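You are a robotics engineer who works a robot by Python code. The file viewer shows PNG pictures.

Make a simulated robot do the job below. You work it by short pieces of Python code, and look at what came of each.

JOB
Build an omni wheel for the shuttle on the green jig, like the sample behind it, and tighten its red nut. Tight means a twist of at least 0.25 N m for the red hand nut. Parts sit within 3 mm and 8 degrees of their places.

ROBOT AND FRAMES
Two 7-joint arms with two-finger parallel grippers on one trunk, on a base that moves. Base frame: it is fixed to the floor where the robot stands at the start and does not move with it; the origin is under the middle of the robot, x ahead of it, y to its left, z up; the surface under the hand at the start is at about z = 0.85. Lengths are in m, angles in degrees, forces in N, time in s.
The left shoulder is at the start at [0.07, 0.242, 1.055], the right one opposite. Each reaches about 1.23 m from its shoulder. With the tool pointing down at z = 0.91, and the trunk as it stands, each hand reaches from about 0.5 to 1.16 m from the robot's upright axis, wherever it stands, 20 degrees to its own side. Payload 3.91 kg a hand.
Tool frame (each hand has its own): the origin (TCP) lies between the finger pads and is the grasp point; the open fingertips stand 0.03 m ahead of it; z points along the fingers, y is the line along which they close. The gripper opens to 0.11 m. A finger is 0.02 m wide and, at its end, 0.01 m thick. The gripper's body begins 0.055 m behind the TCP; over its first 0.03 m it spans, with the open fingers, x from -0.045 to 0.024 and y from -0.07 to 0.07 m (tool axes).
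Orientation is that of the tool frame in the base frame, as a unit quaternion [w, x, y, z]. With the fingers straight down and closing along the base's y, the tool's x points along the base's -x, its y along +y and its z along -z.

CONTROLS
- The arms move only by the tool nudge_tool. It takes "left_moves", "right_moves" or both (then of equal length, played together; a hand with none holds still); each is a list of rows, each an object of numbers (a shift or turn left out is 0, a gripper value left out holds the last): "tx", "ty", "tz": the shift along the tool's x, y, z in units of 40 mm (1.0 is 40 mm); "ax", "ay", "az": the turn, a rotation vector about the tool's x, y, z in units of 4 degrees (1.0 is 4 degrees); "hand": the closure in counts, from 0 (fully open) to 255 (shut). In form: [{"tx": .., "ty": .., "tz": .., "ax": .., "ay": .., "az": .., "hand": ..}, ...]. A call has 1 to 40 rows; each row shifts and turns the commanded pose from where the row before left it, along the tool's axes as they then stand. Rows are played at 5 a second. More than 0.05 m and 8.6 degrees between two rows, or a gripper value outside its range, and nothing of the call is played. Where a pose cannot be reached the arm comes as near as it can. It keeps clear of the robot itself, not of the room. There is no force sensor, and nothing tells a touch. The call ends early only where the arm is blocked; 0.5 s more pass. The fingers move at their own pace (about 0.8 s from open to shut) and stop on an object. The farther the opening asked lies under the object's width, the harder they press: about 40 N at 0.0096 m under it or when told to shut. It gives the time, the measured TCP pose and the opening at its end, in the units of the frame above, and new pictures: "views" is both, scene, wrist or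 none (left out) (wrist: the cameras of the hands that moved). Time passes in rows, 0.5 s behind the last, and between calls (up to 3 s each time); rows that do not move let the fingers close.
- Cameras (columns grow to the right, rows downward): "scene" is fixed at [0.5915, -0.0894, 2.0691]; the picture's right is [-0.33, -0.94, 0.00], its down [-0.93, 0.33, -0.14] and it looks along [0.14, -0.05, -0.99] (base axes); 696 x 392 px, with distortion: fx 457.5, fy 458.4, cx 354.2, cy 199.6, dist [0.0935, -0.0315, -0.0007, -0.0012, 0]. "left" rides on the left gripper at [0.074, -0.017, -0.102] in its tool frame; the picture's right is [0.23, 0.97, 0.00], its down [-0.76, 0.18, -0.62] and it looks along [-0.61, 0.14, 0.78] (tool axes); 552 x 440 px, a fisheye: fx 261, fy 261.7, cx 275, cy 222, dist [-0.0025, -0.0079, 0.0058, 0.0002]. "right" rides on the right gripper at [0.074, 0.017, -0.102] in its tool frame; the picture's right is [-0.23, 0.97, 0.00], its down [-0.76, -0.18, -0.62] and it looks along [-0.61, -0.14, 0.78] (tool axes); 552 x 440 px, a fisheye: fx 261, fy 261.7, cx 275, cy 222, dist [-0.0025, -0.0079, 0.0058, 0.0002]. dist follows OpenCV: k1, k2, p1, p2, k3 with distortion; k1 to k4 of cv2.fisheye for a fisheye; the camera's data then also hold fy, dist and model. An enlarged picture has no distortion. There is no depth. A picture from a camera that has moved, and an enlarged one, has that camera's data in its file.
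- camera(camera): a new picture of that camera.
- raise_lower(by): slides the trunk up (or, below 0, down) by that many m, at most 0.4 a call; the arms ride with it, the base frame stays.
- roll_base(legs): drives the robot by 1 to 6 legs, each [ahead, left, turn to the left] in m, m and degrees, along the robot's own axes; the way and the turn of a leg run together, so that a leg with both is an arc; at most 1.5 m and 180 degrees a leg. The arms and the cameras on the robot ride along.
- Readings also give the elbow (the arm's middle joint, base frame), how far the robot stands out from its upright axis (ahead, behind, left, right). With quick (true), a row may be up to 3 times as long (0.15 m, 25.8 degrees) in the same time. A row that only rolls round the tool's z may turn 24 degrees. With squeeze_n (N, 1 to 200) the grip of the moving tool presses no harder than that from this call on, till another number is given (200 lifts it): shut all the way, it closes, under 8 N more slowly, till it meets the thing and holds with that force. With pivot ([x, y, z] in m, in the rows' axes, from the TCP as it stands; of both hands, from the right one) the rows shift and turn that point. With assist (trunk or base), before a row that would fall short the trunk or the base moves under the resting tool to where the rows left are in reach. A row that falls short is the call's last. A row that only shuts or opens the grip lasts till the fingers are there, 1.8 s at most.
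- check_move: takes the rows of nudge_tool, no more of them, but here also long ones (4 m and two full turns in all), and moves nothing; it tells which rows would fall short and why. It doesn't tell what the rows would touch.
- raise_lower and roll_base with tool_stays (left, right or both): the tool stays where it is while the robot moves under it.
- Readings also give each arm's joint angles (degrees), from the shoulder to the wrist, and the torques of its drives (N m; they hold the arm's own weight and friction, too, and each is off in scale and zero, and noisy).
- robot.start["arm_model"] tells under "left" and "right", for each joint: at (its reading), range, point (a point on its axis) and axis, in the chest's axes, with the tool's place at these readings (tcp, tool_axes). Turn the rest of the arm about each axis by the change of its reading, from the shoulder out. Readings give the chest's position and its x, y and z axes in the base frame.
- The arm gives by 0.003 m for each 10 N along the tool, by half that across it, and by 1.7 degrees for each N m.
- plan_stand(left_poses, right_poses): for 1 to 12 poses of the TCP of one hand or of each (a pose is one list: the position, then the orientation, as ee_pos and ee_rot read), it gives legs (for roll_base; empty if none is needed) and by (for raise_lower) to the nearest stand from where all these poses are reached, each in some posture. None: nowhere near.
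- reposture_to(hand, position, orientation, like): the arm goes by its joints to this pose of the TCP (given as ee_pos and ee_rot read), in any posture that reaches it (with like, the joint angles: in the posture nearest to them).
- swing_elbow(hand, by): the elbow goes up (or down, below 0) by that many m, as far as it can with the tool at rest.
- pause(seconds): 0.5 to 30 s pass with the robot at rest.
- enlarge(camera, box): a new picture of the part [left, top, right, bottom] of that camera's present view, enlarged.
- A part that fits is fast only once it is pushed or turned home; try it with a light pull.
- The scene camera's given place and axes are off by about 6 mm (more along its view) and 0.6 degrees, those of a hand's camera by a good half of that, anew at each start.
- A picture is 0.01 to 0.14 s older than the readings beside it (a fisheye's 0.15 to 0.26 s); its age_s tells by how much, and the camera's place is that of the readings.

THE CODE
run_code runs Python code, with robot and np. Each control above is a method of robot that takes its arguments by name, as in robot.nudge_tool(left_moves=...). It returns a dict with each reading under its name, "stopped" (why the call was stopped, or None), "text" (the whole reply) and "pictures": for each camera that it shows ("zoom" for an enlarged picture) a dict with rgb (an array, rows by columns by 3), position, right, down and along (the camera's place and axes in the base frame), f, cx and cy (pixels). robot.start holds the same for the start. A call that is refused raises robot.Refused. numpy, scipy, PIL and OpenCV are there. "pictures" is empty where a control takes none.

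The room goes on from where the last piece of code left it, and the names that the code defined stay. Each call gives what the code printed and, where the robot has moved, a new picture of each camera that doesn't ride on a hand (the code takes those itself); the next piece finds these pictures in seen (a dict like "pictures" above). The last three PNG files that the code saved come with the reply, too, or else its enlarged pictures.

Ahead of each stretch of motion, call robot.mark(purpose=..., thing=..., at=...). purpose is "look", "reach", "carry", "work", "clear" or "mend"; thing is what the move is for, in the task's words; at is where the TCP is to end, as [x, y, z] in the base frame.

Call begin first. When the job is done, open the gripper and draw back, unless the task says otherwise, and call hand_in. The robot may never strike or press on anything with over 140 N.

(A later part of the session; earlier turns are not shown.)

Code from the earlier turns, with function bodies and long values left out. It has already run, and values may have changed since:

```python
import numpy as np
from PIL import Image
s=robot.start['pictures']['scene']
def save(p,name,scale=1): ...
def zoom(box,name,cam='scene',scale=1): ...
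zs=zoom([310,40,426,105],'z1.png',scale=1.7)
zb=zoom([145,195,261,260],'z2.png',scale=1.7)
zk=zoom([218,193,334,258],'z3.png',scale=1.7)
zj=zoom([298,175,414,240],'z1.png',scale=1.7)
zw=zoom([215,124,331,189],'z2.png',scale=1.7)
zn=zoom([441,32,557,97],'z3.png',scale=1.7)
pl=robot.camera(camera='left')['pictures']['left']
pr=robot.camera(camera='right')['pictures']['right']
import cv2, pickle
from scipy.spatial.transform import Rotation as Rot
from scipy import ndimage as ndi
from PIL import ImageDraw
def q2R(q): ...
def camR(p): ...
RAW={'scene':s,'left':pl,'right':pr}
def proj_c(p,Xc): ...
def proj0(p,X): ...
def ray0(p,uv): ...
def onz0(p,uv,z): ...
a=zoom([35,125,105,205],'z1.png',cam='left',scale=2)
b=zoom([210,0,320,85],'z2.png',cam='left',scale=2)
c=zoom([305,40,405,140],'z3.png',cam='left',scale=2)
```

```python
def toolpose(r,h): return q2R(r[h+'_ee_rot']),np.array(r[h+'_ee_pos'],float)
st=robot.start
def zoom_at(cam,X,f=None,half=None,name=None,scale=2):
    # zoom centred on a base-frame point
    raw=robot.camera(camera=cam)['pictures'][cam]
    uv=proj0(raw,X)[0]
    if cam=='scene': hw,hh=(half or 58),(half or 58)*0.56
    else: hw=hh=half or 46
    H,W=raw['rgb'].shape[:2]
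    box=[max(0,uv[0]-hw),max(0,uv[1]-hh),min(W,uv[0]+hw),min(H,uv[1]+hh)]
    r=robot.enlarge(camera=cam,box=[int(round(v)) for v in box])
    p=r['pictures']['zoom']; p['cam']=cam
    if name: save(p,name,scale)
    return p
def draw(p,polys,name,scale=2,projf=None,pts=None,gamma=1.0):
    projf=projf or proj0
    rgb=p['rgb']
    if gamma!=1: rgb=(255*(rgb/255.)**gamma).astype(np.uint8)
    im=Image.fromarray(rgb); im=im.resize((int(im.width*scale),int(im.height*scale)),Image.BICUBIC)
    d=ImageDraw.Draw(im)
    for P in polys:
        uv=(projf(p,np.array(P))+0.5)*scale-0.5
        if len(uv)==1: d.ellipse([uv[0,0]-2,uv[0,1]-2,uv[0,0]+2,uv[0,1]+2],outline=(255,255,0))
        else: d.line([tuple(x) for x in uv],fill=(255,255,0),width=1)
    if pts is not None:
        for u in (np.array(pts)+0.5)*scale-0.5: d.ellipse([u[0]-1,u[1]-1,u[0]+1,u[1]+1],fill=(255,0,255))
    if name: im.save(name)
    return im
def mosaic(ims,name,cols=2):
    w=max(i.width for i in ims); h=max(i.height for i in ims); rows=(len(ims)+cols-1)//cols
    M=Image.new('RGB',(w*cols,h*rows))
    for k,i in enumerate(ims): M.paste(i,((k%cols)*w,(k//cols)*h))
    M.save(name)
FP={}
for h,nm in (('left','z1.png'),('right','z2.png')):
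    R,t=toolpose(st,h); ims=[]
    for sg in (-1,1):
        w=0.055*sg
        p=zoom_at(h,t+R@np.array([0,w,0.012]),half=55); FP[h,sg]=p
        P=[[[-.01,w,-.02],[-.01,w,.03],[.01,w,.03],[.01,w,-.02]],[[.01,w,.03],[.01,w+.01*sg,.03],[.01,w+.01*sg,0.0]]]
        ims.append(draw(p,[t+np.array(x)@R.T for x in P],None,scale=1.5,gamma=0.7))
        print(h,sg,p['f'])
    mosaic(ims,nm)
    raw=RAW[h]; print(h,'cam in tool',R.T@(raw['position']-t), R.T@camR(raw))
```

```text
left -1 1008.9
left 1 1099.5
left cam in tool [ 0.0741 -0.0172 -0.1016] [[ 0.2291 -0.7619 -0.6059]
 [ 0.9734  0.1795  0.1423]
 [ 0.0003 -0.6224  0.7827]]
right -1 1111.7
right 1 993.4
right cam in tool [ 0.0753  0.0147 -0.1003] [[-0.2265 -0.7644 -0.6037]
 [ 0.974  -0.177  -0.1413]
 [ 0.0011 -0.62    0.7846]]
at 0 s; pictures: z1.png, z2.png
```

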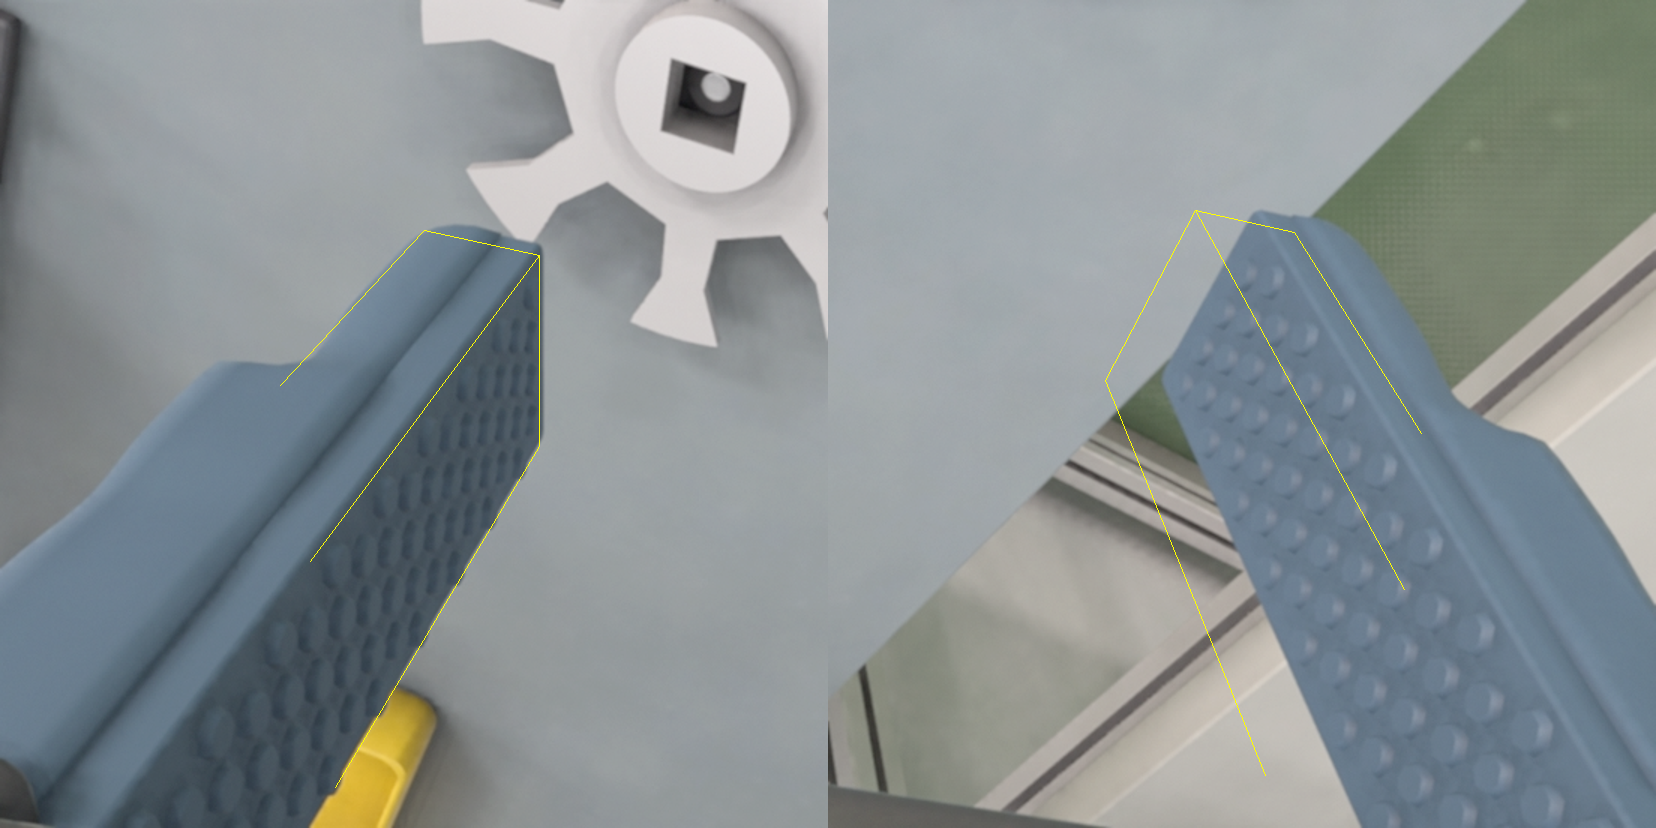

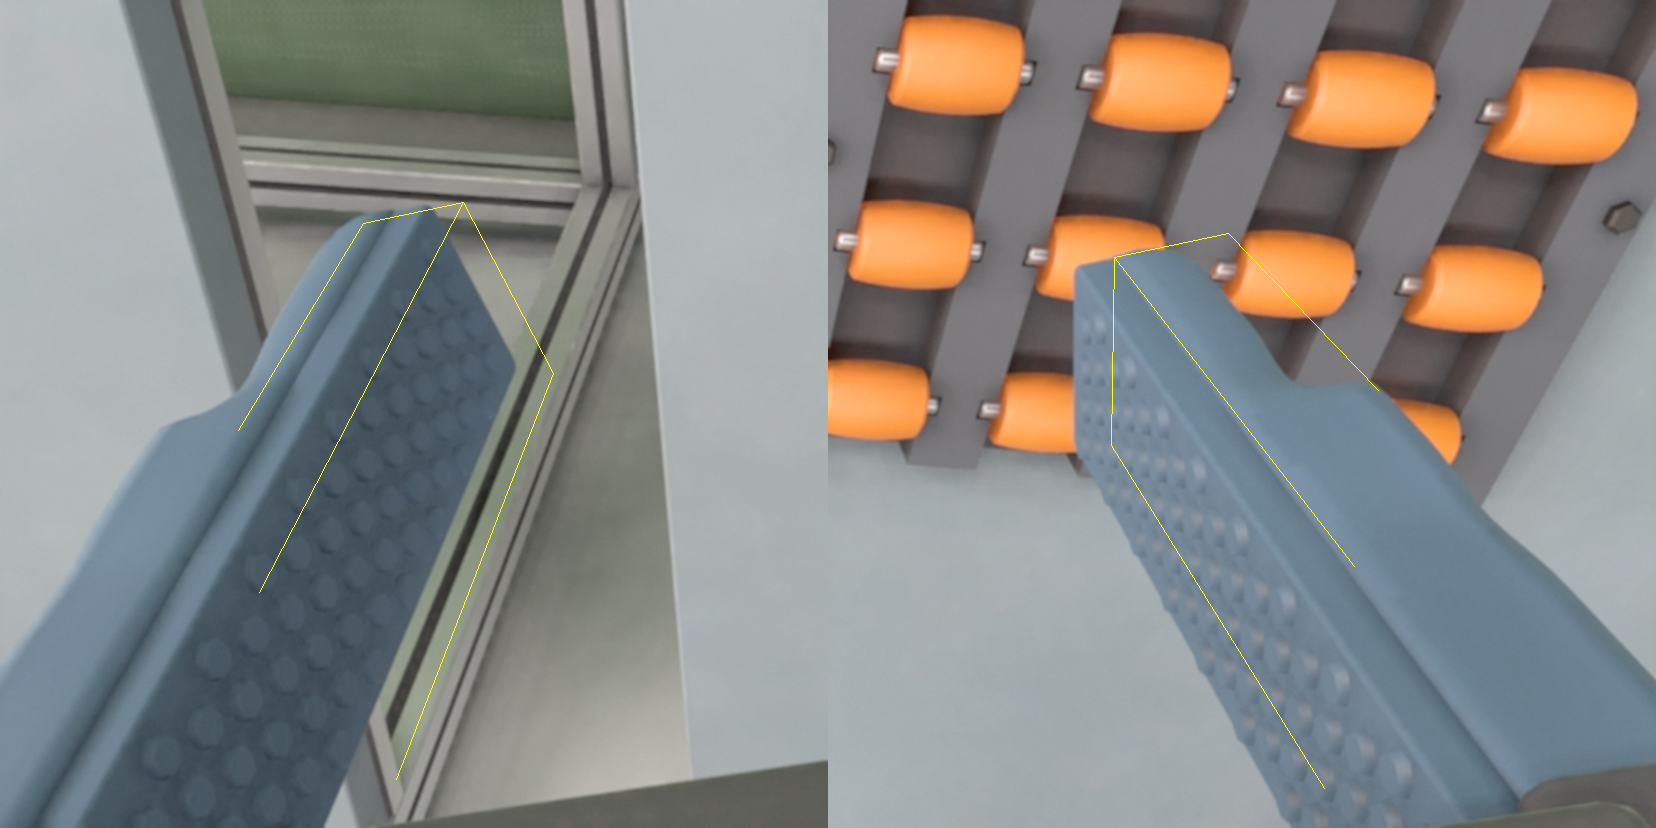

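```python
for h in ('left','right','right'):
    r=robot.camera(camera=h); print(r['text']); print(r.keys()); p=r['pictures'][h]; print(p['position'],p['along'])
r=robot.check_move(left_moves=[{'tx':1,'az':2}]); print(r)
```

```text
taken
dict_keys(['stopped', 'text', 'taken', 'pictures'])
[0.7772 0.0956 1.3298] [ 0.6058  0.1423 -0.7827]
taken
dict_keys(['stopped', 'text', 'taken', 'pictures'])
[ 0.4442 -0.5711  1.3149] [ 0.6053 -0.1413 -0.7834]
taken
dict_keys(['stopped', 'text', 'taken', 'pictures'])
[ 0.4442 -0.5711  1.3149] [ 0.6053 -0.1413 -0.7834]
{'stopped': None, 'text': 'every row is in reach', 'every row is in reach': '', 'pictures': {}}
at 0 s; pictures: scene
```

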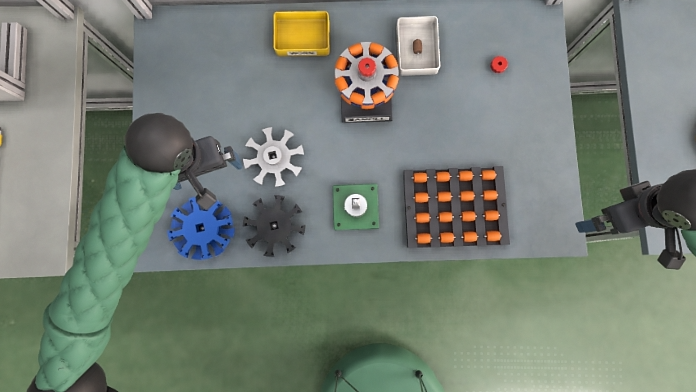

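```python
def Z(cam,box):
    p=robot.enlarge(camera=cam,box=box)['pictures']['zoom']; p['cam']=cam; return p
for p in (zs,zb,zk,zj,zw,zn): p['cam']='scene'
La=Z('left',[10,95,130,215]); Lj=Z('left',[95,0,195,60]); Rj=Z('right',[440,125,540,205])
Lk=Z('left',[210,0,320,85]); Lb=Z('left',[305,40,405,140]); Ls=Z('left',[35,125,105,205])
def us(uv,sc): return (np.array(uv,float)+0.5)/sc-0.5
def tri(obs):
    A=np.zeros((3,3)); b=np.zeros(3)
    for p,uv in obs:
        d=ray0(p,uv)[0]; M=np.eye(3)-np.outer(d,d); A+=M; b+=M@p['position']
    X=np.linalg.solve(A,b)
    return X,[round(1000*np.linalg.norm(np.cross(X-p['position'],ray0(p,uv)[0])),1) for p,uv in obs]
PT={
'stud':[(zj,us((586,262),1.7)),(Lj,us((240,260),2)),(Rj,us((510,770),2))],
'b_fl':[(zj,us((403,150),1.7)),(Lj,us((787,828),2)),(Rj,us((305,749),2))],
'b_fr':[(zj,us((759,137),1.7)),(Lj,us((381,562),2)),(Rj,us((118,735),2))],
'b_nr':[(zj,us((773,493),1.7)),(La,us((633,296),2)),(Rj,us((254,534),2))],
'b_nl':[(zj,us((413,506),1.7)),(Lj,us((859,347),2)),(Rj,us((464,552),2))],
'kpin':[(zk,us((571,332),1.7)),(Lk,us((547,525),2)),(Rj,us((875,598),2))],
'bpin':[(zb,us((581,338),1.7)),(Lb,us((475,658),2))],
'k1':[(zk,us((519,301),1.7)),(Lk,us((584,617),2))],
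'k2':[(zk,us((598,282),1.7)),(Lk,us((477,571),2)),(Rj,us((841,631),2))],
'k3':[(zk,us((615,359),1.7)),(Lk,us((507,425),2))],
'k4':[(zk,us((537,379),1.7)),(Lk,us((618,475),2)),(Rj,us((933,580),2))],
'bl1':[(zb,us((507,301),1.7)),(Lb,us((520,744),2))],
'bl2':[(zb,us((587,282),1.7)),(Lb,us((436,710),2))],
'bl3':[(zb,us((603,362),1.7)),(Lb,us((487,604),2))],
'bl4':[(zb,us((523,381),1.7)),(Lb,us((572,640),2))],
'snut':[(zs,us((581,260),1.7)),(Ls,us((396,763),2))],
'nut':[(zn,us((603,318),1.7)),(La,us((27,745),2))],
}
for k,o in PT.items(): print(k,*tri(o))
```

```text
stud [ 0.7388 -0.1487  0.9712] [np.float64(4.3), np.float64(3.6), np.float64(4.5)]
b_fl [ 0.7976 -0.1183  0.8618] [np.float64(3.9), np.float64(3.0), np.float64(4.0)]
b_fr [ 0.7692 -0.2079  0.8626] [np.float64(4.4), np.float64(3.3), np.float64(4.0)]
b_nr [ 0.6795 -0.1795  0.8635] [np.float64(4.2), np.float64(3.7), np.float64(4.0)]
b_nl [ 0.7076 -0.0899  0.8629] [np.float64(3.6), np.float64(3.7), np.float64(4.3)]
kpin [0.7595 0.0702 0.878 ] [np.float64(1.5), np.float64(3.0), np.float64(3.5)]
bpin [0.8101 0.2408 0.8989] [np.float64(0.3), np.float64(0.3)]
k1 [0.7684 0.0798 0.8952] [np.float64(0.7), np.float64(0.7)]
k2 [0.769  0.059  0.8831] [np.float64(1.6), np.float64(3.2), np.float64(4.0)]
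k3 [0.7466 0.0616 0.8943] [np.float64(0.7), np.float64(0.7)]
k4 [0.7509 0.0812 0.8831] [np.float64(1.8), np.float64(3.7), np.float64(4.9)]
bl1 [0.8207 0.2491 0.9212] [np.float64(0.3), np.float64(0.3)]
bl2 [0.8186 0.2291 0.9221] [np.float64(0.1), np.float64(0.1)]
bl3 [0.7994 0.2325 0.9174] [np.float64(0.0), np.float64(0.0)]
bl4 [0.8014 0.2523 0.9168] [np.float64(0.3), np.float64(0.3)]
snut [ 1.0358 -0.2788  1.008 ] [np.float64(0.5), np.float64(0.5)]
nut [ 0.9729 -0.6393  0.8837] [np.float64(0.3), np.float64(0.3)]
at 0 s; pictures: 035_zoom.png, 036_zoom.png, 037_zoom.png
```

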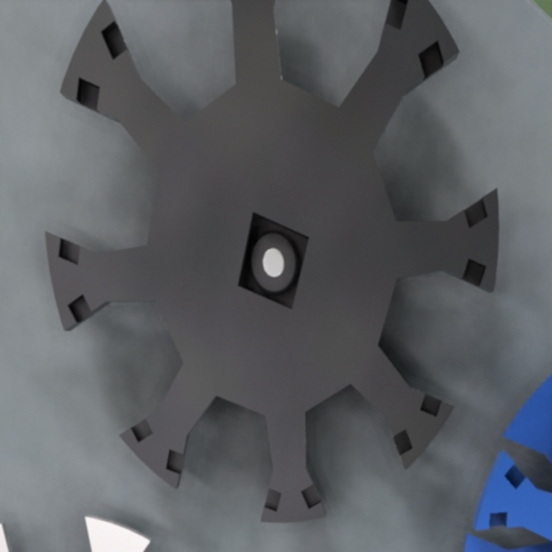

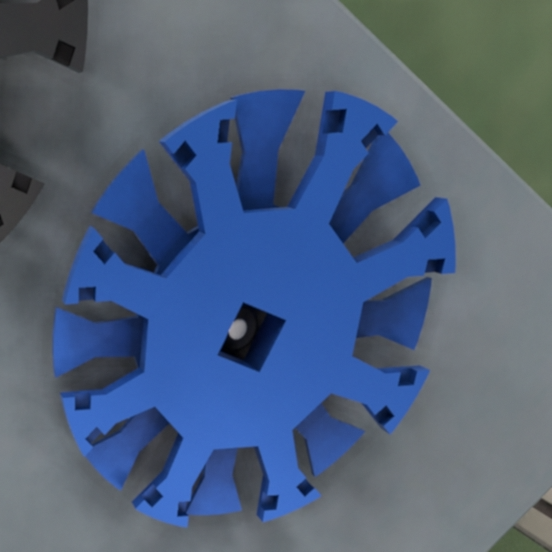

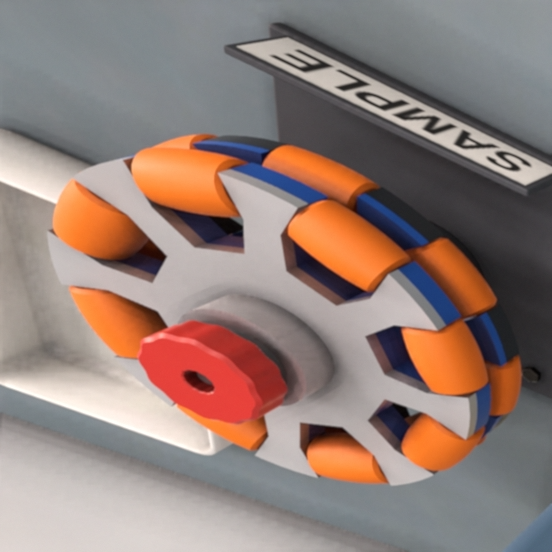

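```python
def mount(h):
    az=np.radians(13.15)*(-1 if h=='left' else 1); tl=np.radians(38.4)
    e=np.array([np.cos(az),np.sin(az),0]); al=-np.sin(tl)*e+np.array([0,0,np.cos(tl)])
    rt=np.array([-np.sin(az),np.cos(az),0]); dn=np.cross(al,rt)
    return np.array([rt,dn,al]).T, 0.076*e+np.array([0,0,-0.1016])
MNT={h:mount(h) for h in ('left','right')}
def pic_tool(p):
    if '_tool' not in p:
        Rm,tm=MNT[p['cam']]; R=camR(p)@Rm.T; p['_tool']=(R,p['position']-R@tm)
    return p['_tool']
def Rz(a): c,s_=np.cos(a),np.sin(a); return np.array([[c,-s_,0],[s_,c,0],[0,0,1]])
def rv(v): return cv2.Rodrigues(np.array(v,float))[0]
D=np.radians
G={}; PRI={}
def par(k,v,sig=None):
    G[k]=np.atleast_1d(np.array(v,float)).copy()
    if sig is not None: PRI[k]=(G[k].copy(),np.ones(len(G[k]))*np.array(sig,float))
par('scene',np.zeros(6),[.004,.004,.007,D(.45),D(.45),D(.45)])
for h in ('left','right'): par(h,np.zeros(6),[.0025,.0025,.004,D(.25),D(.25),D(.25)])
def campose(p,g=None):
    g=g or G
    if '_R' not in p: p['_R']=camR(p)
    c=g[p['cam']]; R=p['_R']; t=p['position']
    if 'pose' in p and p['pose'] in g:
        e=g[p['pose']]; tt=pic_tool(p)[1]; dR=rv(e[3:]); R=dR@R; t=tt+e[:3]+dR@(t-tt)
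    return R@rv(c[3:]), t+R@c[:3]
def toolof(p,g=None):
    g=g or G; R,t=pic_tool(p)
    if 'pose' in p and p['pose'] in g:
        e=g[p['pose']]; return rv(e[3:])@R,t+e[:3]
    return R,t
def proj(p,X,g=None):
    R,t=campose(p,g); return proj_c(p,(np.atleast_2d(X)-t)@R)
def ray(p,uv):
    uv=np.atleast_2d(uv).astype(float); R,t=campose(p)
    d=np.c_[(uv[:,0]-p['cx'])/p['f'],(uv[:,1]-p['cy'])/p['f'],np.ones(len(uv))]@R.T
    return t,d/np.linalg.norm(d,axis=1)[:,None]
def onz(p,uv,z):
    t,d=ray(p,uv); return t+d*((z-t[2])/d[:,2])[:,None]
def tri(obs):
    A=np.zeros((3,3)); b=np.zeros(3); L=[]
    for p,uv in obs:
        t,d=ray(p,uv); d=d[0]; M=np.eye(3)-np.outer(d,d); A+=M; b+=M@t; L.append((t,d))
    X=np.linalg.solve(A,b)
    return X,np.array([round(1000*np.linalg.norm(np.cross(X-t,d)),1) for t,d in L])
def samp(S,n):
    S=np.asarray(S); w=(np.arange(n)+1)/(n+1)
    P=S[:,0,None]*(1-w)[None,:,None]+S[:,1,None]*w[None,:,None]
    return P.reshape(-1,3),np.repeat(S[:,1]-S[:,0],n,axis=0)
class Edge:
    def __init__(s,p,fn,deps,n=4,w=1.0,mask=None,thr=2.0): s.p,s.fn,s.n,s.w,s.mask,s.thr=p,fn,n,w,mask,thr; s.deps=set(deps)|{p['cam']}|({p['pose']} if 'pose' in p else set())
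    def match(s,r):
        p=s.p
        if '_f' not in p: p['_f']=ndi.gaussian_filter(np.sqrt(p['rgb'].astype(float))*16,(0.7,0.7,0))
        P,T=samp(s.fn(G),s.n); uv=proj(p,P); T=T/np.linalg.norm(T,axis=1)[:,None]
        t=proj(p,P+1e-4*T)-uv; t/=np.linalg.norm(t,axis=1)[:,None]+1e-12; nn=np.c_[-t[:,1],t[:,0]]
        H,W=p['rgb'].shape[:2]; o=np.arange(-r-1,r+1.01,0.25)
        ok=(uv[:,0]>r+2)&(uv[:,0]<W-r-3)&(uv[:,1]>r+2)&(uv[:,1]<H-r-3)
        if s.mask is not None: ok&=s.mask(P,uv,T)
        idx=np.where(ok)[0]; prof=0
        for a in (-1.5,0,1.5):
            q=uv[idx,None]+o[None,:,None]*nn[idx,None]+a*t[idx,None]
            prof=prof+np.stack([ndi.map_coordinates(p['_f'][...,c],[q[...,1],q[...,0]],order=1) for c in range(3)],-1)/3
        gr=np.linalg.norm(prof[:,4:]-prof[:,:-4],axis=-1)/np.sqrt(3); oo=o[2:-2]
        loc=np.zeros_like(gr,bool); loc[:,1:-1]=(gr[:,1:-1]>=gr[:,2:])&(gr[:,1:-1]>=gr[:,:-2])
        sc=np.where(loc,gr*np.exp(-0.5*(oo/(0.8*r))**2),0); k=sc.argmax(1); ar=np.arange(len(idx))
        good=(sc[ar,k]>0)&(gr[ar,k]>s.thr); k=np.clip(k,2,len(oo)-3)
        y0,y1,y2=gr[ar,k-2],gr[ar,k],gr[ar,k+2]; dd=np.clip(0.5*(y0-y2)/(y0-2*y1+y2-1e-9),-1,1)*0.5
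        off=oo[k]+dd; s.idx=idx[good]; s.nn=nn[s.idx]; s.q=uv[s.idx]+off[good,None]*s.nn
    def res(s,g):
        P,_=samp(s.fn(g),s.n); return s.w*((proj(s.p,P[s.idx],g)-s.q)*s.nn).sum(1)
class Pt:
    def __init__(s,p,fn,deps,uv,w=1.0): s.p,s.fn,s.uv,s.w=p,fn,np.atleast_2d(uv),w; s.deps=set(deps)|{p['cam']}|({p['pose']} if 'pose' in p else set())
    def match(s,r): pass
    def res(s,g): return s.w*(proj(s.p,s.fn(g),g)-s.uv).ravel()
def solve(obs,free,rs=(None,),its=4,c=1.0,verbose=False):
    off={}; n=0
    for k in free: off[k]=n; n+=len(G[k])
    for r in rs:
        if r is not None:
            for o in obs: o.match(r)
        cc=max(c,(r or 0)/4)
        for it in range(its):
            A=np.zeros((n,n)); b=np.zeros(n)
            for o in obs:
                ks=[k for k in free if k in o.deps]
                r0=o.res(G)
                if not len(r0) or not ks: continue
                W=1/(1+(r0/(cc*o.w))**2) if isinstance(o,Edge) else np.ones(len(r0))
                J=[];I=[]
                for k in ks:
                    for i in range(len(G[k])):
                        G[k][i]+=1e-6; J.append((o.res(G)-r0)/1e-6); G[k][i]-=1e-6; I.append(off[k]+i)
                J=np.array(J); A[np.ix_(I,I)]+=(J*W)@J.T; b[I]-=(J*W)@r0
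            for k in free:
                sl=slice(off[k],off[k]+len(G[k])); I=np.arange(sl.start,sl.stop)
                if k in PRI: m,sg=PRI[k]; A[I,I]+=1/sg**2; b[I]-=(G[k]-m)/sg**2
                else: A[I,I]+=1.0
            dx=np.linalg.solve(A,b)
            for k in free: G[k]+=dx[off[k]:off[k]+len(G[k])]
    C=np.sqrt(np.diag(np.linalg.inv(A)))
    return {k:C[off[k]:off[k]+len(G[k])] for k in free}
def rep(obs): print([(len(r),round(float(np.median(np.abs(r))/o.w),2) if len(r) else 0) for o in obs for r in [o.res(G)]])
def show(os_,name=None,scale=1.5,gamma=0.8):
    os_=os_ if isinstance(os_,list) else [os_]
    pts=[o.q for o in os_ if hasattr(o,'q') and len(o.q)]
    return draw(os_[0].p,[x for o in os_ for x in o.fn(G)],name,scale,proj,np.vstack(pts) if pts else None,gamma)
# fingers
par('fing',[.01,.03,0.0],[.0002,.0003,.0004])
def finger_fn(p,sg,width):
    def fn(g):
        hx,tz,dy=g['fing']; w=sg*(width/2+dy); R,t=toolof(p,g)
        S=np.array([[[-hx,w,tz],[hx,w,tz]],[[-hx,w,tz],[-hx,w,tz-.017]],[[-hx,w,tz-.017],[-hx,w,tz-.034]],[[hx,w+sg*.0003,tz],[hx,w+sg*.003,tz]]])
        return S@R.T+t
    return fn
for h in ('left','right'):
    print(h,pic_tool(FP[h,1])[1],Rot.from_matrix(pic_tool(FP[h,1])[0]).as_quat())
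def fpt(p,sg,width):
    def fn(g):
        hx,tz,dy=g['fing']; w=sg*(width/2+dy); R,t=toolof(p,g)
        return np.array([[hx,w,tz],[-hx,w,tz]])@R.T+t
    return fn
FPT={('left',-1):[(543,245),(543,441)],('left',1):[(1255-828,209),(1161-828,376)],('right',-1):[(432,205),(517,369)],('right',1):[(1074-828,267),(1075-828,452)]}
obs0=[Pt(FP[k],fpt(FP[k],k[1],.110),['fing'],us(v,1.5),0.5) for k,v in FPT.items()]
for k,o in PT.items():
    par('P'+k,tri(o)[0])
    for p,uv in o: obs0.append(Pt(p,(lambda g,k=k:g['P'+k]),['P'+k],uv,1.0))
sd=solve(obs0,['scene','left','right','fing']+['P'+k for k in PT],its=8)
for k in sd: print(k,G[k],sd[k])
rep(obs0)
```

```text
left [0.8513 0.113  1.2283] [-0.0008  1.      0.      0.0008]
right [ 0.5183 -0.5884  1.2133] [-0.0005  1.     -0.0004  0.0002]
scene [ 0.0041 -0.0018 -0.012   0.0003  0.0007  0.0012] [0.0031 0.0032 0.0026 0.0029 0.0028 0.0019]
left [-0.0029 -0.0006  0.0061 -0.0018  0.0009  0.0022] [0.0006 0.0005 0.001  0.0033 0.0033 0.0017]
right [ 0.001  -0.0019 -0.0009 -0.0018 -0.0021 -0.0051] [0.0004 0.0005 0.0011 0.003  0.002  0.0017]
fing [0.0098 0.03   0.0002] [0.0001 0.0003 0.0004]
Pstud [ 0.7397 -0.1503  0.9674] [0.0011 0.0011 0.0016]
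Pb_fl [ 0.7989 -0.1197  0.8578] [0.0013 0.0012 0.002 ]
Pb_fr [ 0.7705 -0.2098  0.8583] [0.0014 0.0013 0.0019]
Pb_nr [ 0.6802 -0.1814  0.8586] [0.0014 0.0013 0.0019]
Pb_nl [ 0.7084 -0.0914  0.8583] [0.0013 0.0011 0.0019]
Pkpin [0.7608 0.0695 0.8737] [0.0012 0.001  0.0023]
Pbpin [0.8163 0.2465 0.874 ] [0.0014 0.002  0.0062]
Pk1 [0.7722 0.0788 0.878 ] [0.0012 0.0009 0.003 ]
Pk2 [0.7703 0.0583 0.8785] [0.0012 0.001  0.0023]
Pk3 [0.7498 0.0602 0.8773] [0.0012 0.0009 0.0027]
Pk4 [0.7518 0.0807 0.8776] [0.0012 0.0009 0.0023]
Pbl1 [0.8272 0.2549 0.8976] [0.0014 0.0021 0.006 ]
Pbl2 [0.8253 0.2348 0.8964] [0.0015 0.0021 0.0067]
Pbl3 [0.805  0.2376 0.8939] [0.0013 0.0018 0.0054]
Pbl4 [0.807  0.2578 0.8944] [0.0013 0.0018 0.0051]
Psnut [ 1.0448 -0.2883  0.9956] [0.0013 0.0016 0.002 ]
Pnut [ 0.981  -0.6584  0.866 ] [0.0021 0.0027 0.0036]
[(4, 0.36), (4, 1.0), (4, 1.18), (4, 0.35), (2, 0.72), (2, 0.33), (2, 0.32), (2, 0.17), (2, 0.29), (2, 0.06), (2, 0.18), (2, 0.12), (2, 0.13), (2, 0.18), (2, 0.3), (2, 0.1), (2, 0.54), (2, 0.24), (2, 0.37), (2, 0.52), (2, 0.31), (2, 1.01), (2, 0.25), (2, 0.32), (2, 0.23), (2, 0.19), (2, 0.56), (2, 0.42), (2, 0.44), (2, 0.21), (2, 0.16), (2, 0.23), (2, 0.36), (2, 0.81), (2, 0.03), (2, 0.04), (2, 0.07), (2, 0.08), (2, 0.05), (2, 0.06), (2, 0.11), (2, 0.12), (2, 0.42), (2, 0.34), (2, 0.01), (2, 0.03)]
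at 0 s; pictures: none, as the robot has not moved
```

```python
ck=np.mean([G['Pk%d'%i] for i in (1,2,3,4)],0); e=(G['Pk1']-G['Pk4']+G['Pk2']-G['Pk3']); yawk=np.arctan2(e[1],e[0]); print(ck,np.degrees(yawk))
pk=[(489,172),(566,156),(576,98),(569,19),(457,126),(434,53),(576,38),(593,33),(599,59),(582,64)]
X=(onz(zk,us(pk,1.7),ck[2])-ck)@Rz(yawk); print(X*1000)
cb=np.mean([G['Pbl%d'%i] for i in (1,2,3,4)],0); e=(G['Pbl1']-G['Pbl4']+G['Pbl2']-G['Pbl3']); yawb=np.arctan2(e[1],e[0]); print(cb,np.degrees(yawb))
X=onz(zw,us([(534,289),(612,270),(629,346),(551,365)],1.7),0.893); cw=X.mean(0); e=X[0]-X[3]+X[1]-X[2]; yaww=np.arctan2(e[1],e[0]); print(cw,np.degrees(yaww))
```

```text
[0.761  0.0695 0.8779] -5.204802303187478
[[ 45.1258  10.3898   0.    ]
 [ 44.296   -9.8932   0.    ]
 [ 58.4807 -15.778    0.    ]
 [ 79.2051 -18.6191   0.    ]
 [ 58.9167  15.8082   0.    ]
 [ 79.1054  17.4288   0.    ]
 [ 73.871  -19.2767   0.    ]
 [ 74.0675 -23.861    0.    ]
 [ 67.0062 -23.853    0.    ]
 [ 66.8109 -19.2724   0.    ]]
[0.8161 0.2463 0.8956] -7.909300879077395
[0.9377 0.0134 0.893 ] -5.73407925617458
at 0 s; pictures: none, as the robot has not moved
```

```python
# geometry: a,h1,b,h2,R ; pocket rc,w,len ; square half
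par('star',[.045,.010,.059,.0165,.081]); par('pock',[.0704,.0035,.0235]); par('sq',[.0103])
def star_segs(g,pock=True,ks=range(8)):
    a,h1,b,h2,R=g['star']; rc,w,pl_=g['pock']; e=np.sqrt(R*R-h2*h2); S=[[[a,-h1],[a,h1]]]
    for sg in (1,-1):
        L=[[[a,h1],[b,h2]]]
        if pock: L+=[[[b,h2],[rc-w,h2]],[[rc-w,h2],[rc-w,pl_]],[[rc-w,pl_],[rc+w,pl_]],[[rc+w,pl_],[rc+w,h2]],[[rc+w,h2],[e,h2]]]
        else: L+=[[[b,h2],[(b+e)/2,h2]],[[(b+e)/2,h2],[e,h2]]]
        a0=np.arcsin(h2/R); A=np.linspace(a0,np.pi/8,3); C=R*np.c_[np.cos(A),np.sin(A)]
        L+=[[C[0],C[1]],[C[1],C[2]]]
        L=np.array(L,float)*[1,sg]
        if sg<0: L=L[:,::-1]
        S+=list(L)
    S=np.array(S); S=np.concatenate([S,np.zeros(S.shape[:2]+(1,))],-1)
    return np.concatenate([S@Rz(k*np.pi/4).T for k in ks])
def sq_segs(h):
    C=np.array([[h,-h,0],[h,h,0],[-h,h,0],[-h,-h,0],[h,-h,0]]); return np.stack([C[:-1],C[1:]],1)
def circ(r,n=24,z=0):
    A=np.linspace(0,2*np.pi,n+1); C=np.c_[r*np.cos(A),r*np.sin(A),np.full(n+1,z)]; return np.stack([C[:-1],C[1:]],1)
def place(S,q):
    R=Rz(q[3])
    if len(q)>4: R=rv([q[4],q[5],0])@R
    return S@R.T+q[:3]
def plate_fn(key,off=0,pock=True,sq=True,dz=None):
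    def fn(g):
        S=star_segs(g,pock)@Rz(D(off)).T
        if sq: S=np.concatenate([S,sq_segs(g['sq'][0])[:,::-1]])
        if dz: S=S+[0,0,dz(g)]
        return place(S,g[key])
    return fn
def silh(p):
    # keep edges whose wall faces away from the camera (outline runs counter-clockwise)
    def m(P,uv,T):
        n=np.c_[T[:,1],-T[:,0],0*T[:,0]]; v=campose(p)[1]-P; v/=np.linalg.norm(v,axis=1)[:,None]
        return (n*v).sum(1)<0.01
    return m
par('K',[*ck,yawk]); par('B',[*cb,yawb]); par('W',[*cw[:2],.875,yaww]); par('Wb',[.018,.023])
Lw=zoom_at('left',cw,half=55); Rk=zoom_at('right',ck,half=46); Rw=zoom_at('right',cw,half=46); Rb=zoom_at('right',cb,half=46); Lk2=zoom_at('left',ck,half=55)
PD=['star','pock','sq']
eK=[Edge(p,plate_fn('K'),PD+['K'],3,.5,silh(p)) for p in (zk,Lk,Rk)]
eB=[Edge(p,plate_fn('B',22.5),PD+['B'],3,.5,silh(p)) for p in (zb,Lb)]
eW=[Edge(p,plate_fn('W',22.5,False,False),PD+['W'],3,.5,silh(p)) for p in (zw,Lw,Rw)]
solve(eK+eB+eW,['K','B','W'],rs=(10,6,4))
sd=solve(obs0+eK+eB+eW,['scene','left','right','fing','K','B','W']+PD+['P'+k for k in PT],rs=(4,3,2))
for k in ['scene','left','right','fing','K','B','W']+PD: print(k,G[k]*1000,sd[k]*1000)
rep(eK+eB+eW)
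mosaic([show(o,None,1.3) for o in (eK[0],eK[2],eB[0],eW[2])],'z1.png')
```

```text
scene [ 6.679  -0.8945 -9.9663  1.1499 -1.8788  1.2619] [2.321  2.3419 1.5115 2.0886 2.0719 1.3427]
left [-2.8393 -0.7029  6.0829 -2.851   0.3481  2.9787] [0.3526 0.3857 0.9977 1.914  1.9546 1.3501]
right [ 0.8509 -1.8721 -0.7887 -1.3932 -1.1833 -4.3561] [0.2188 0.3948 1.0418 1.8888 0.9294 0.9733]
fing [ 9.7726 29.9724  0.208 ] [0.108  0.2973 0.3554]
K [761.3478  69.6618 878.2314 -94.6058] [0.7925 0.6096 1.3292 1.6142]
B [816.908  247.0984 893.1259 -94.4515] [0.8311 0.6775 1.3243 1.6276]
W [938.5981  13.9764 874.1943 -94.5971] [0.9064 0.6582 1.3619 1.7724]
star [44.329   9.9962 60.3385 17.8309 81.4599] [0.1161 0.2028 0.4283 0.0684 0.1464]
pock [70.3951  3.4059 23.3133] [0.1329 0.0793 0.102 ]
sq [10.2534] [0.1656]
[(216, 0.1), (209, 0.15), (211, 0.29), (200, 0.16), (231, 0.16), (126, 0.1), (143, 0.11), (131, 0.13)]
at 0 s; pictures: z1.png
```

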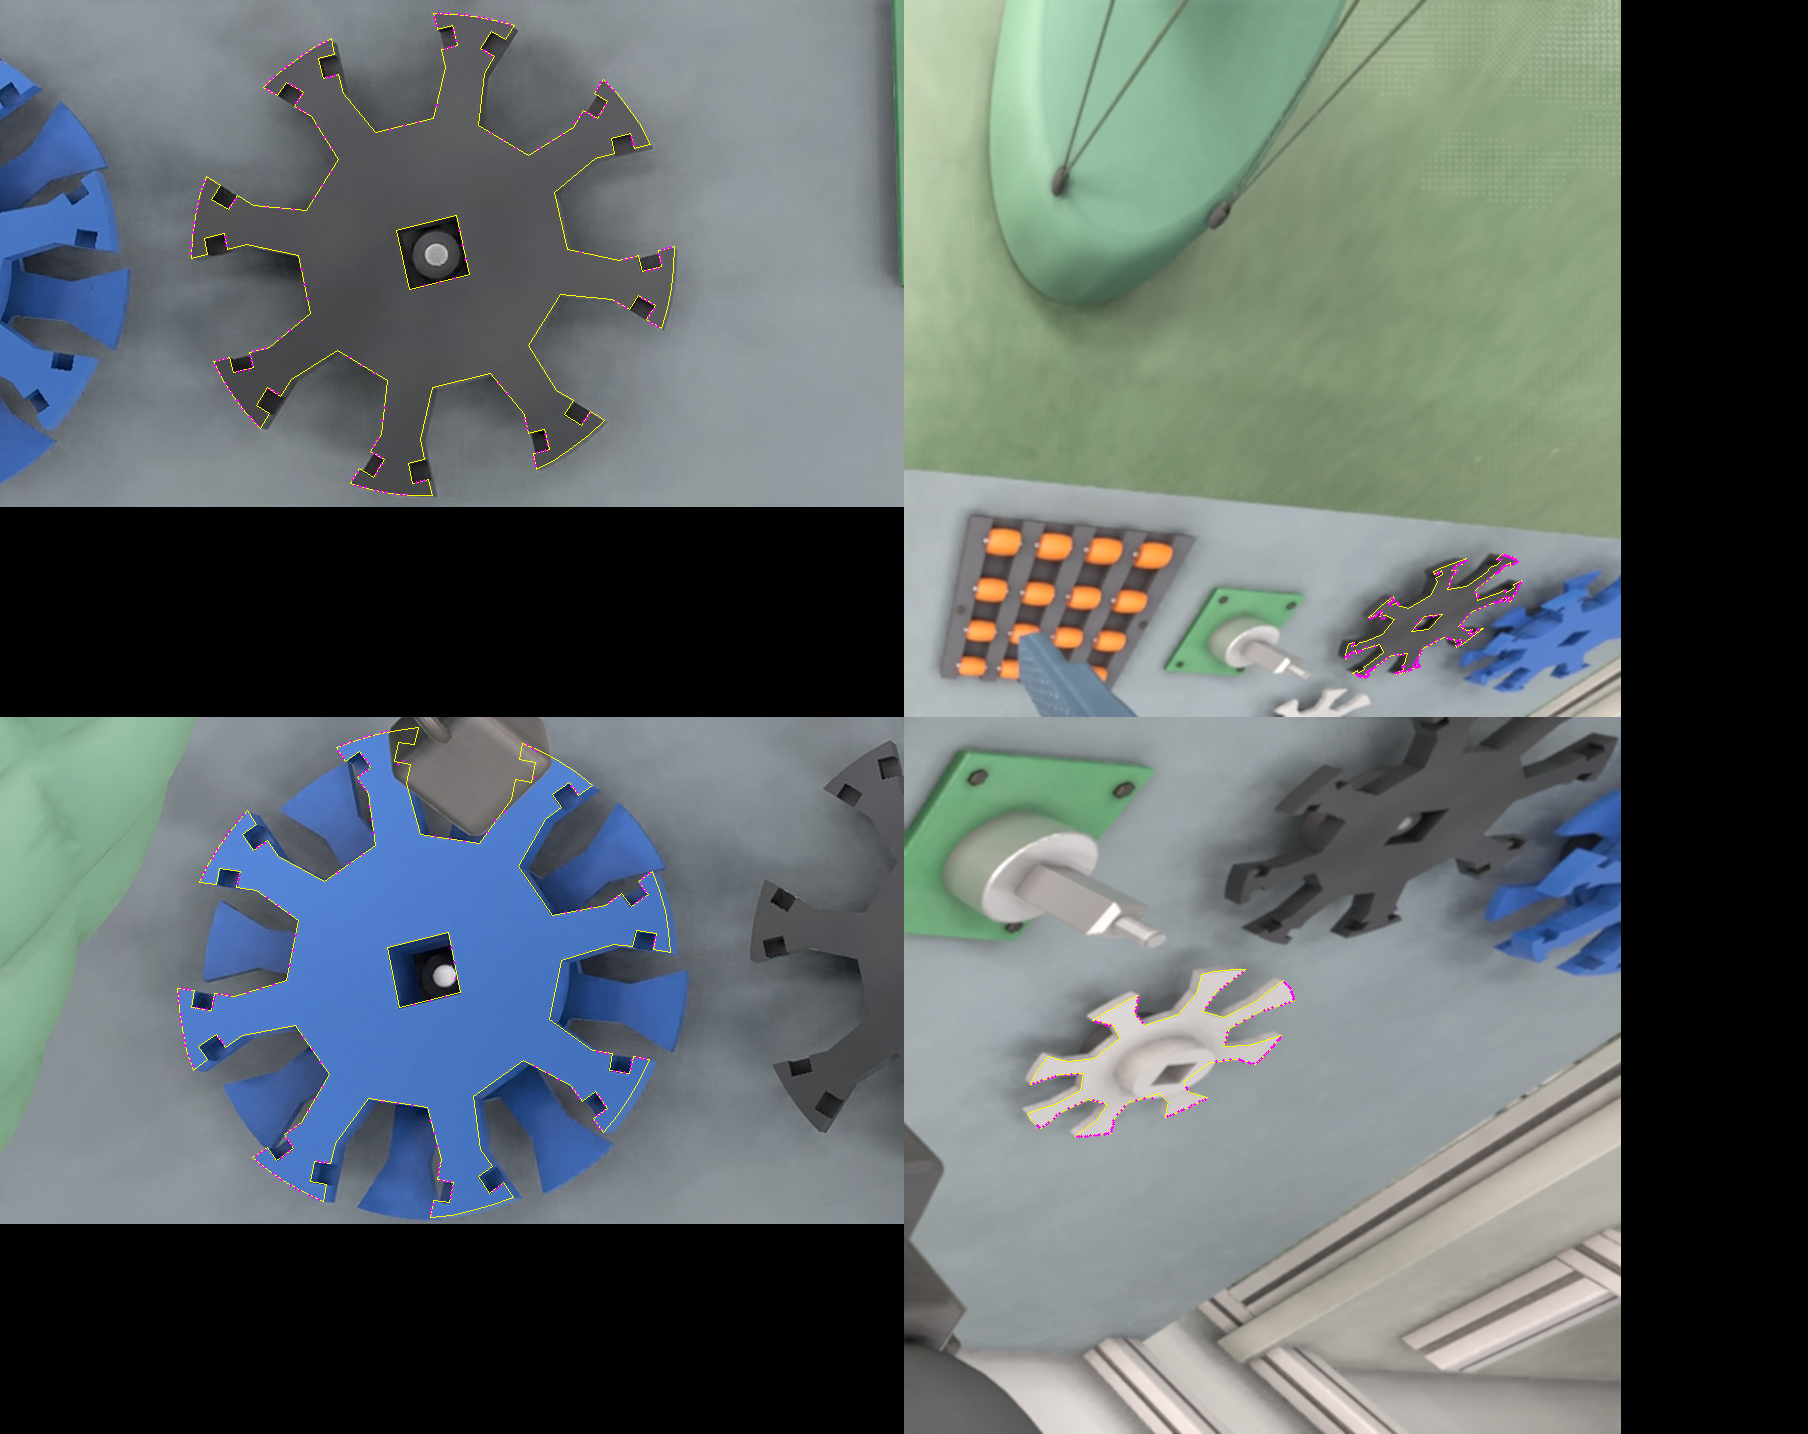

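```python
# jig
for nm,o in {'sh_top_nl':[(zj,us((548,313),1.7)),(Lj,us((406,283),2))],'sh_top_fl':[(zj,us((545,236),1.7)),(Lj,us((402,427),2))],
             'sh_top_nr':[(zj,us((628,311),1.7)),(Lj,us((276,194),2))],'sh_top_fr':[(zj,us((627,233),1.7)),(Rj,us((410,761),2))],
             'sh_bot_nl':[(zj,us((550,343),1.7)),(Lj,us((578,386),2))],'sh_bot_nr':[(zj,us((629,341),1.7)),(Rj,us((343,659),2))]}.items(): print(nm,*tri(o))
zt=Z('scene',[398,160,514,225]); zt2=Z('scene',[398,192,514,257])
Rt=Z('right',[310,70,455,195]); Rt2=Z('right',[325,75,395,145])
save(zt,'z1.png',1.7); save(Rt,'z2.png',2); save(Rt2,'z3.png',2); print(Rt['f'],Rt2['f'])
```

```text
sh_top_nl [ 0.7336 -0.1375  0.9444] [0.6 0.6]
sh_top_fl [ 0.7522 -0.1434  0.9449] [0.1 0.1]
sh_top_nr [ 0.7278 -0.1563  0.9451] [0.2 0.2]
sh_top_fr [ 0.7463 -0.1626  0.9447] [0. 0.]
sh_bot_nl [ 0.7333 -0.1376  0.8919] [0.1 0.1]
sh_bot_nr [ 0.7268 -0.1567  0.8948] [0. 0.]
657.7 1443.9
at 0 s; pictures: z1.png, z2.png, z3.png
```

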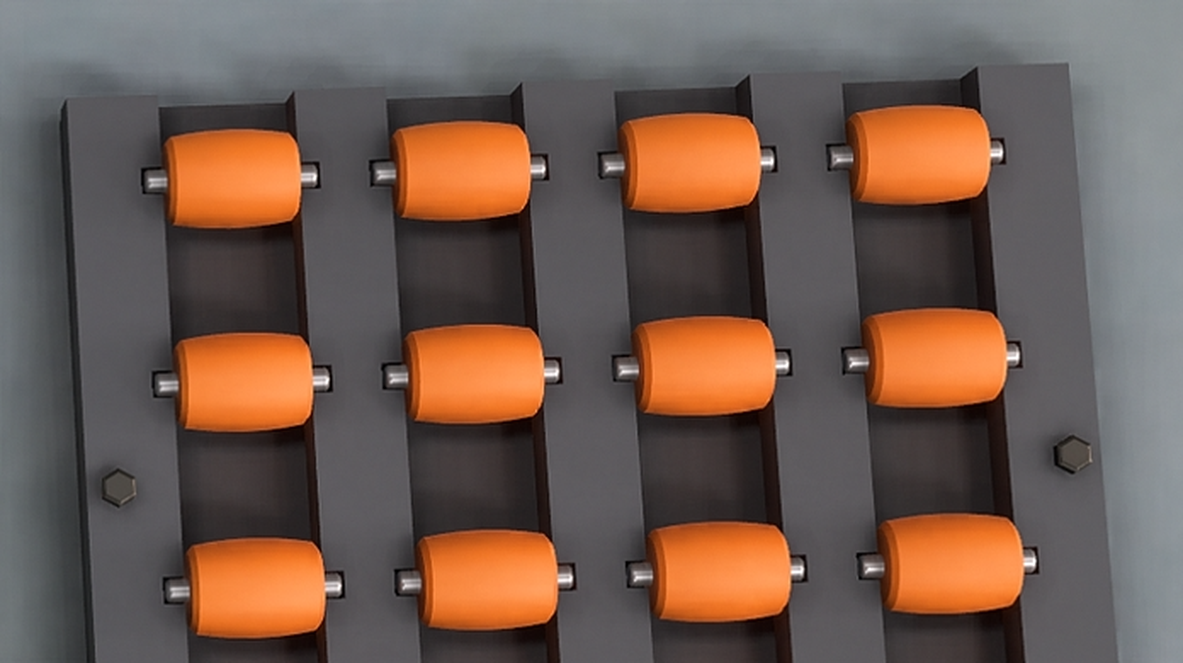

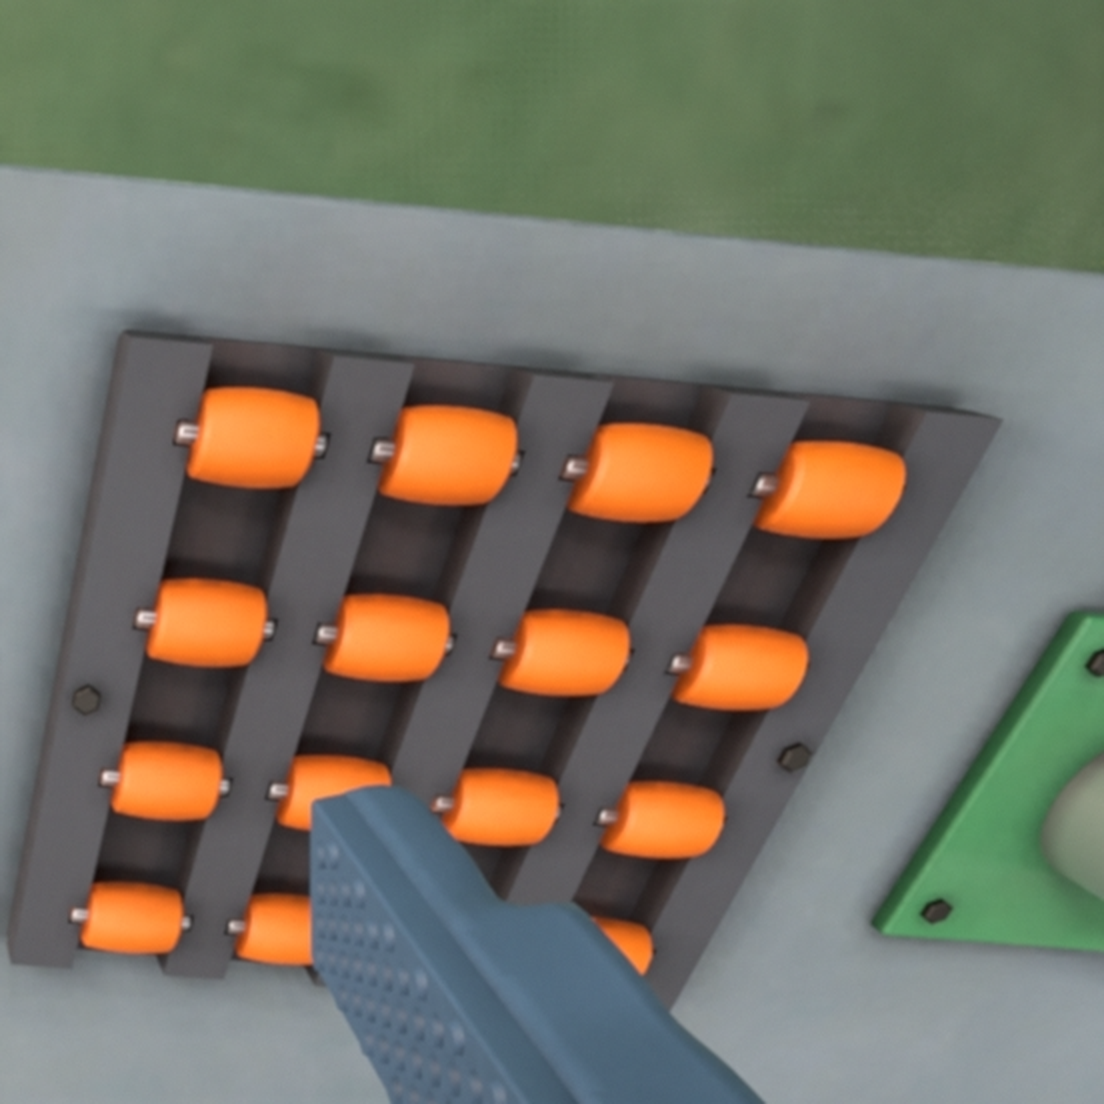

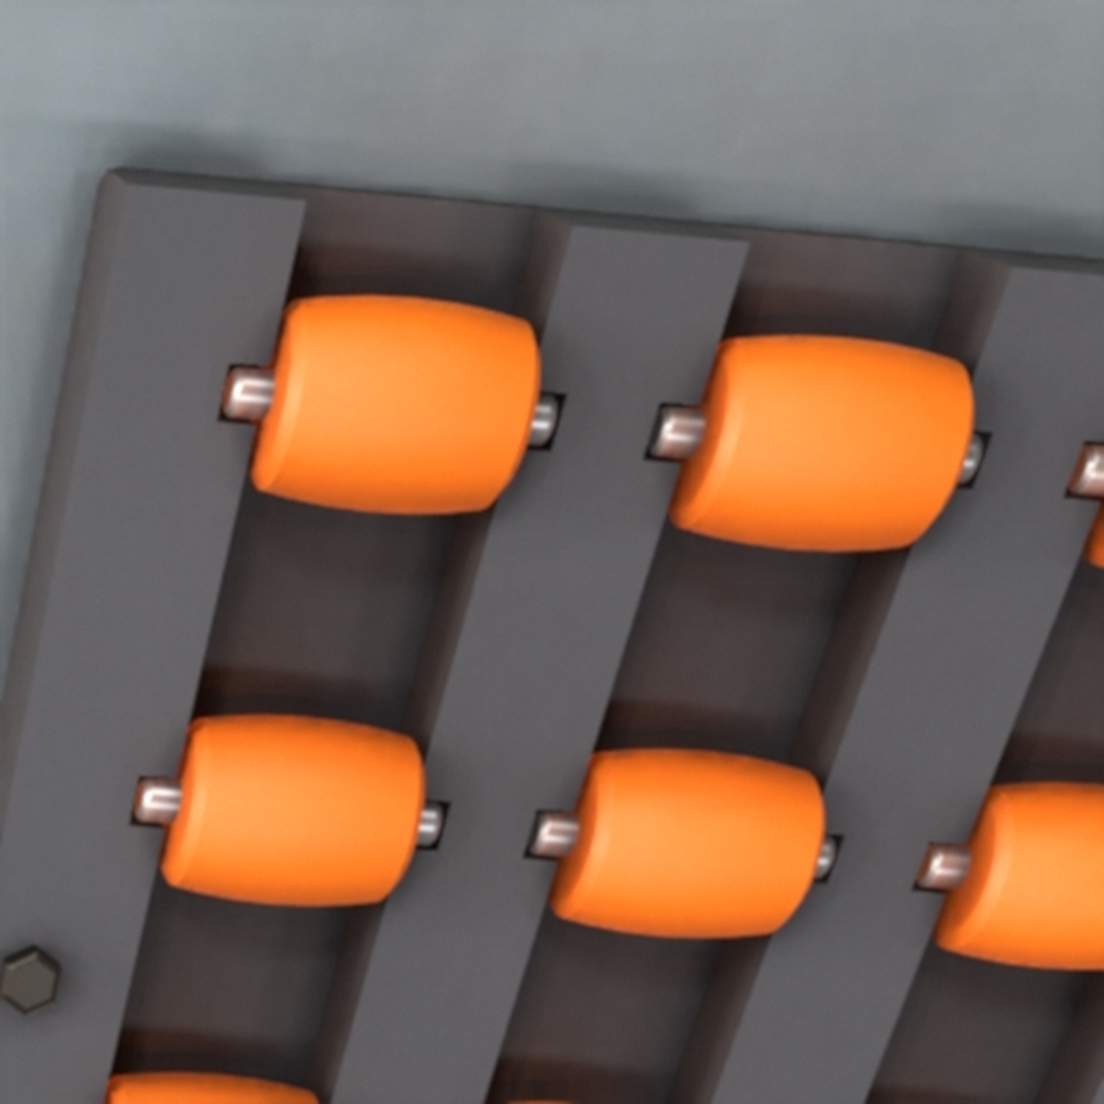

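```python
bl=tri([(zt,us((119,487),1.7)),(Rt,us((794,757),2))]); br=tri([(zt,us((1073,454),1.7)),(Rt,us((86,699),2))]); print(bl,br)
ct=(bl[0]+br[0])/2; e=bl[0]-br[0]; yawt=np.arctan2(e[1],e[0])-np.pi/2
X=(onz(zt,us([(66,98),(157,95),(294,91),(386,87),(143,168),(143,194),(319,162),(319,189),(153,372),(153,397),(1069,63)],1.7),ct[2]-.002)-ct)@Rz(yawt); print(X*1000,np.degrees(yawt))
for nm,o in {'c_nr':[(zt2,None)]}.items(): pass
```

```text
(array([ 0.6876, -0.2825,  0.8691]), array([0.1, 0.1])) (array([ 0.6126, -0.5198,  0.8703]), array([0.3, 0.3]))
[[ 104.3383  132.9986   -2.    ]
 [ 104.3412  108.9079   -2.    ]
 [ 104.2064   72.6423   -2.    ]
 [ 104.4701   48.2652   -2.    ]
 [  84.8268  113.6139   -2.    ]
 [  77.8542  113.9711   -2.    ]
 [  84.8835   67.1182   -2.    ]
 [  77.642    67.5288   -2.    ]
 [  30.337   113.7807   -2.    ]
 [  23.7181  114.1218   -2.    ]
 [ 104.8923 -132.7164   -2.    ]] -17.526393014959883
at 0 s; pictures: none, as the robot has not moved
```

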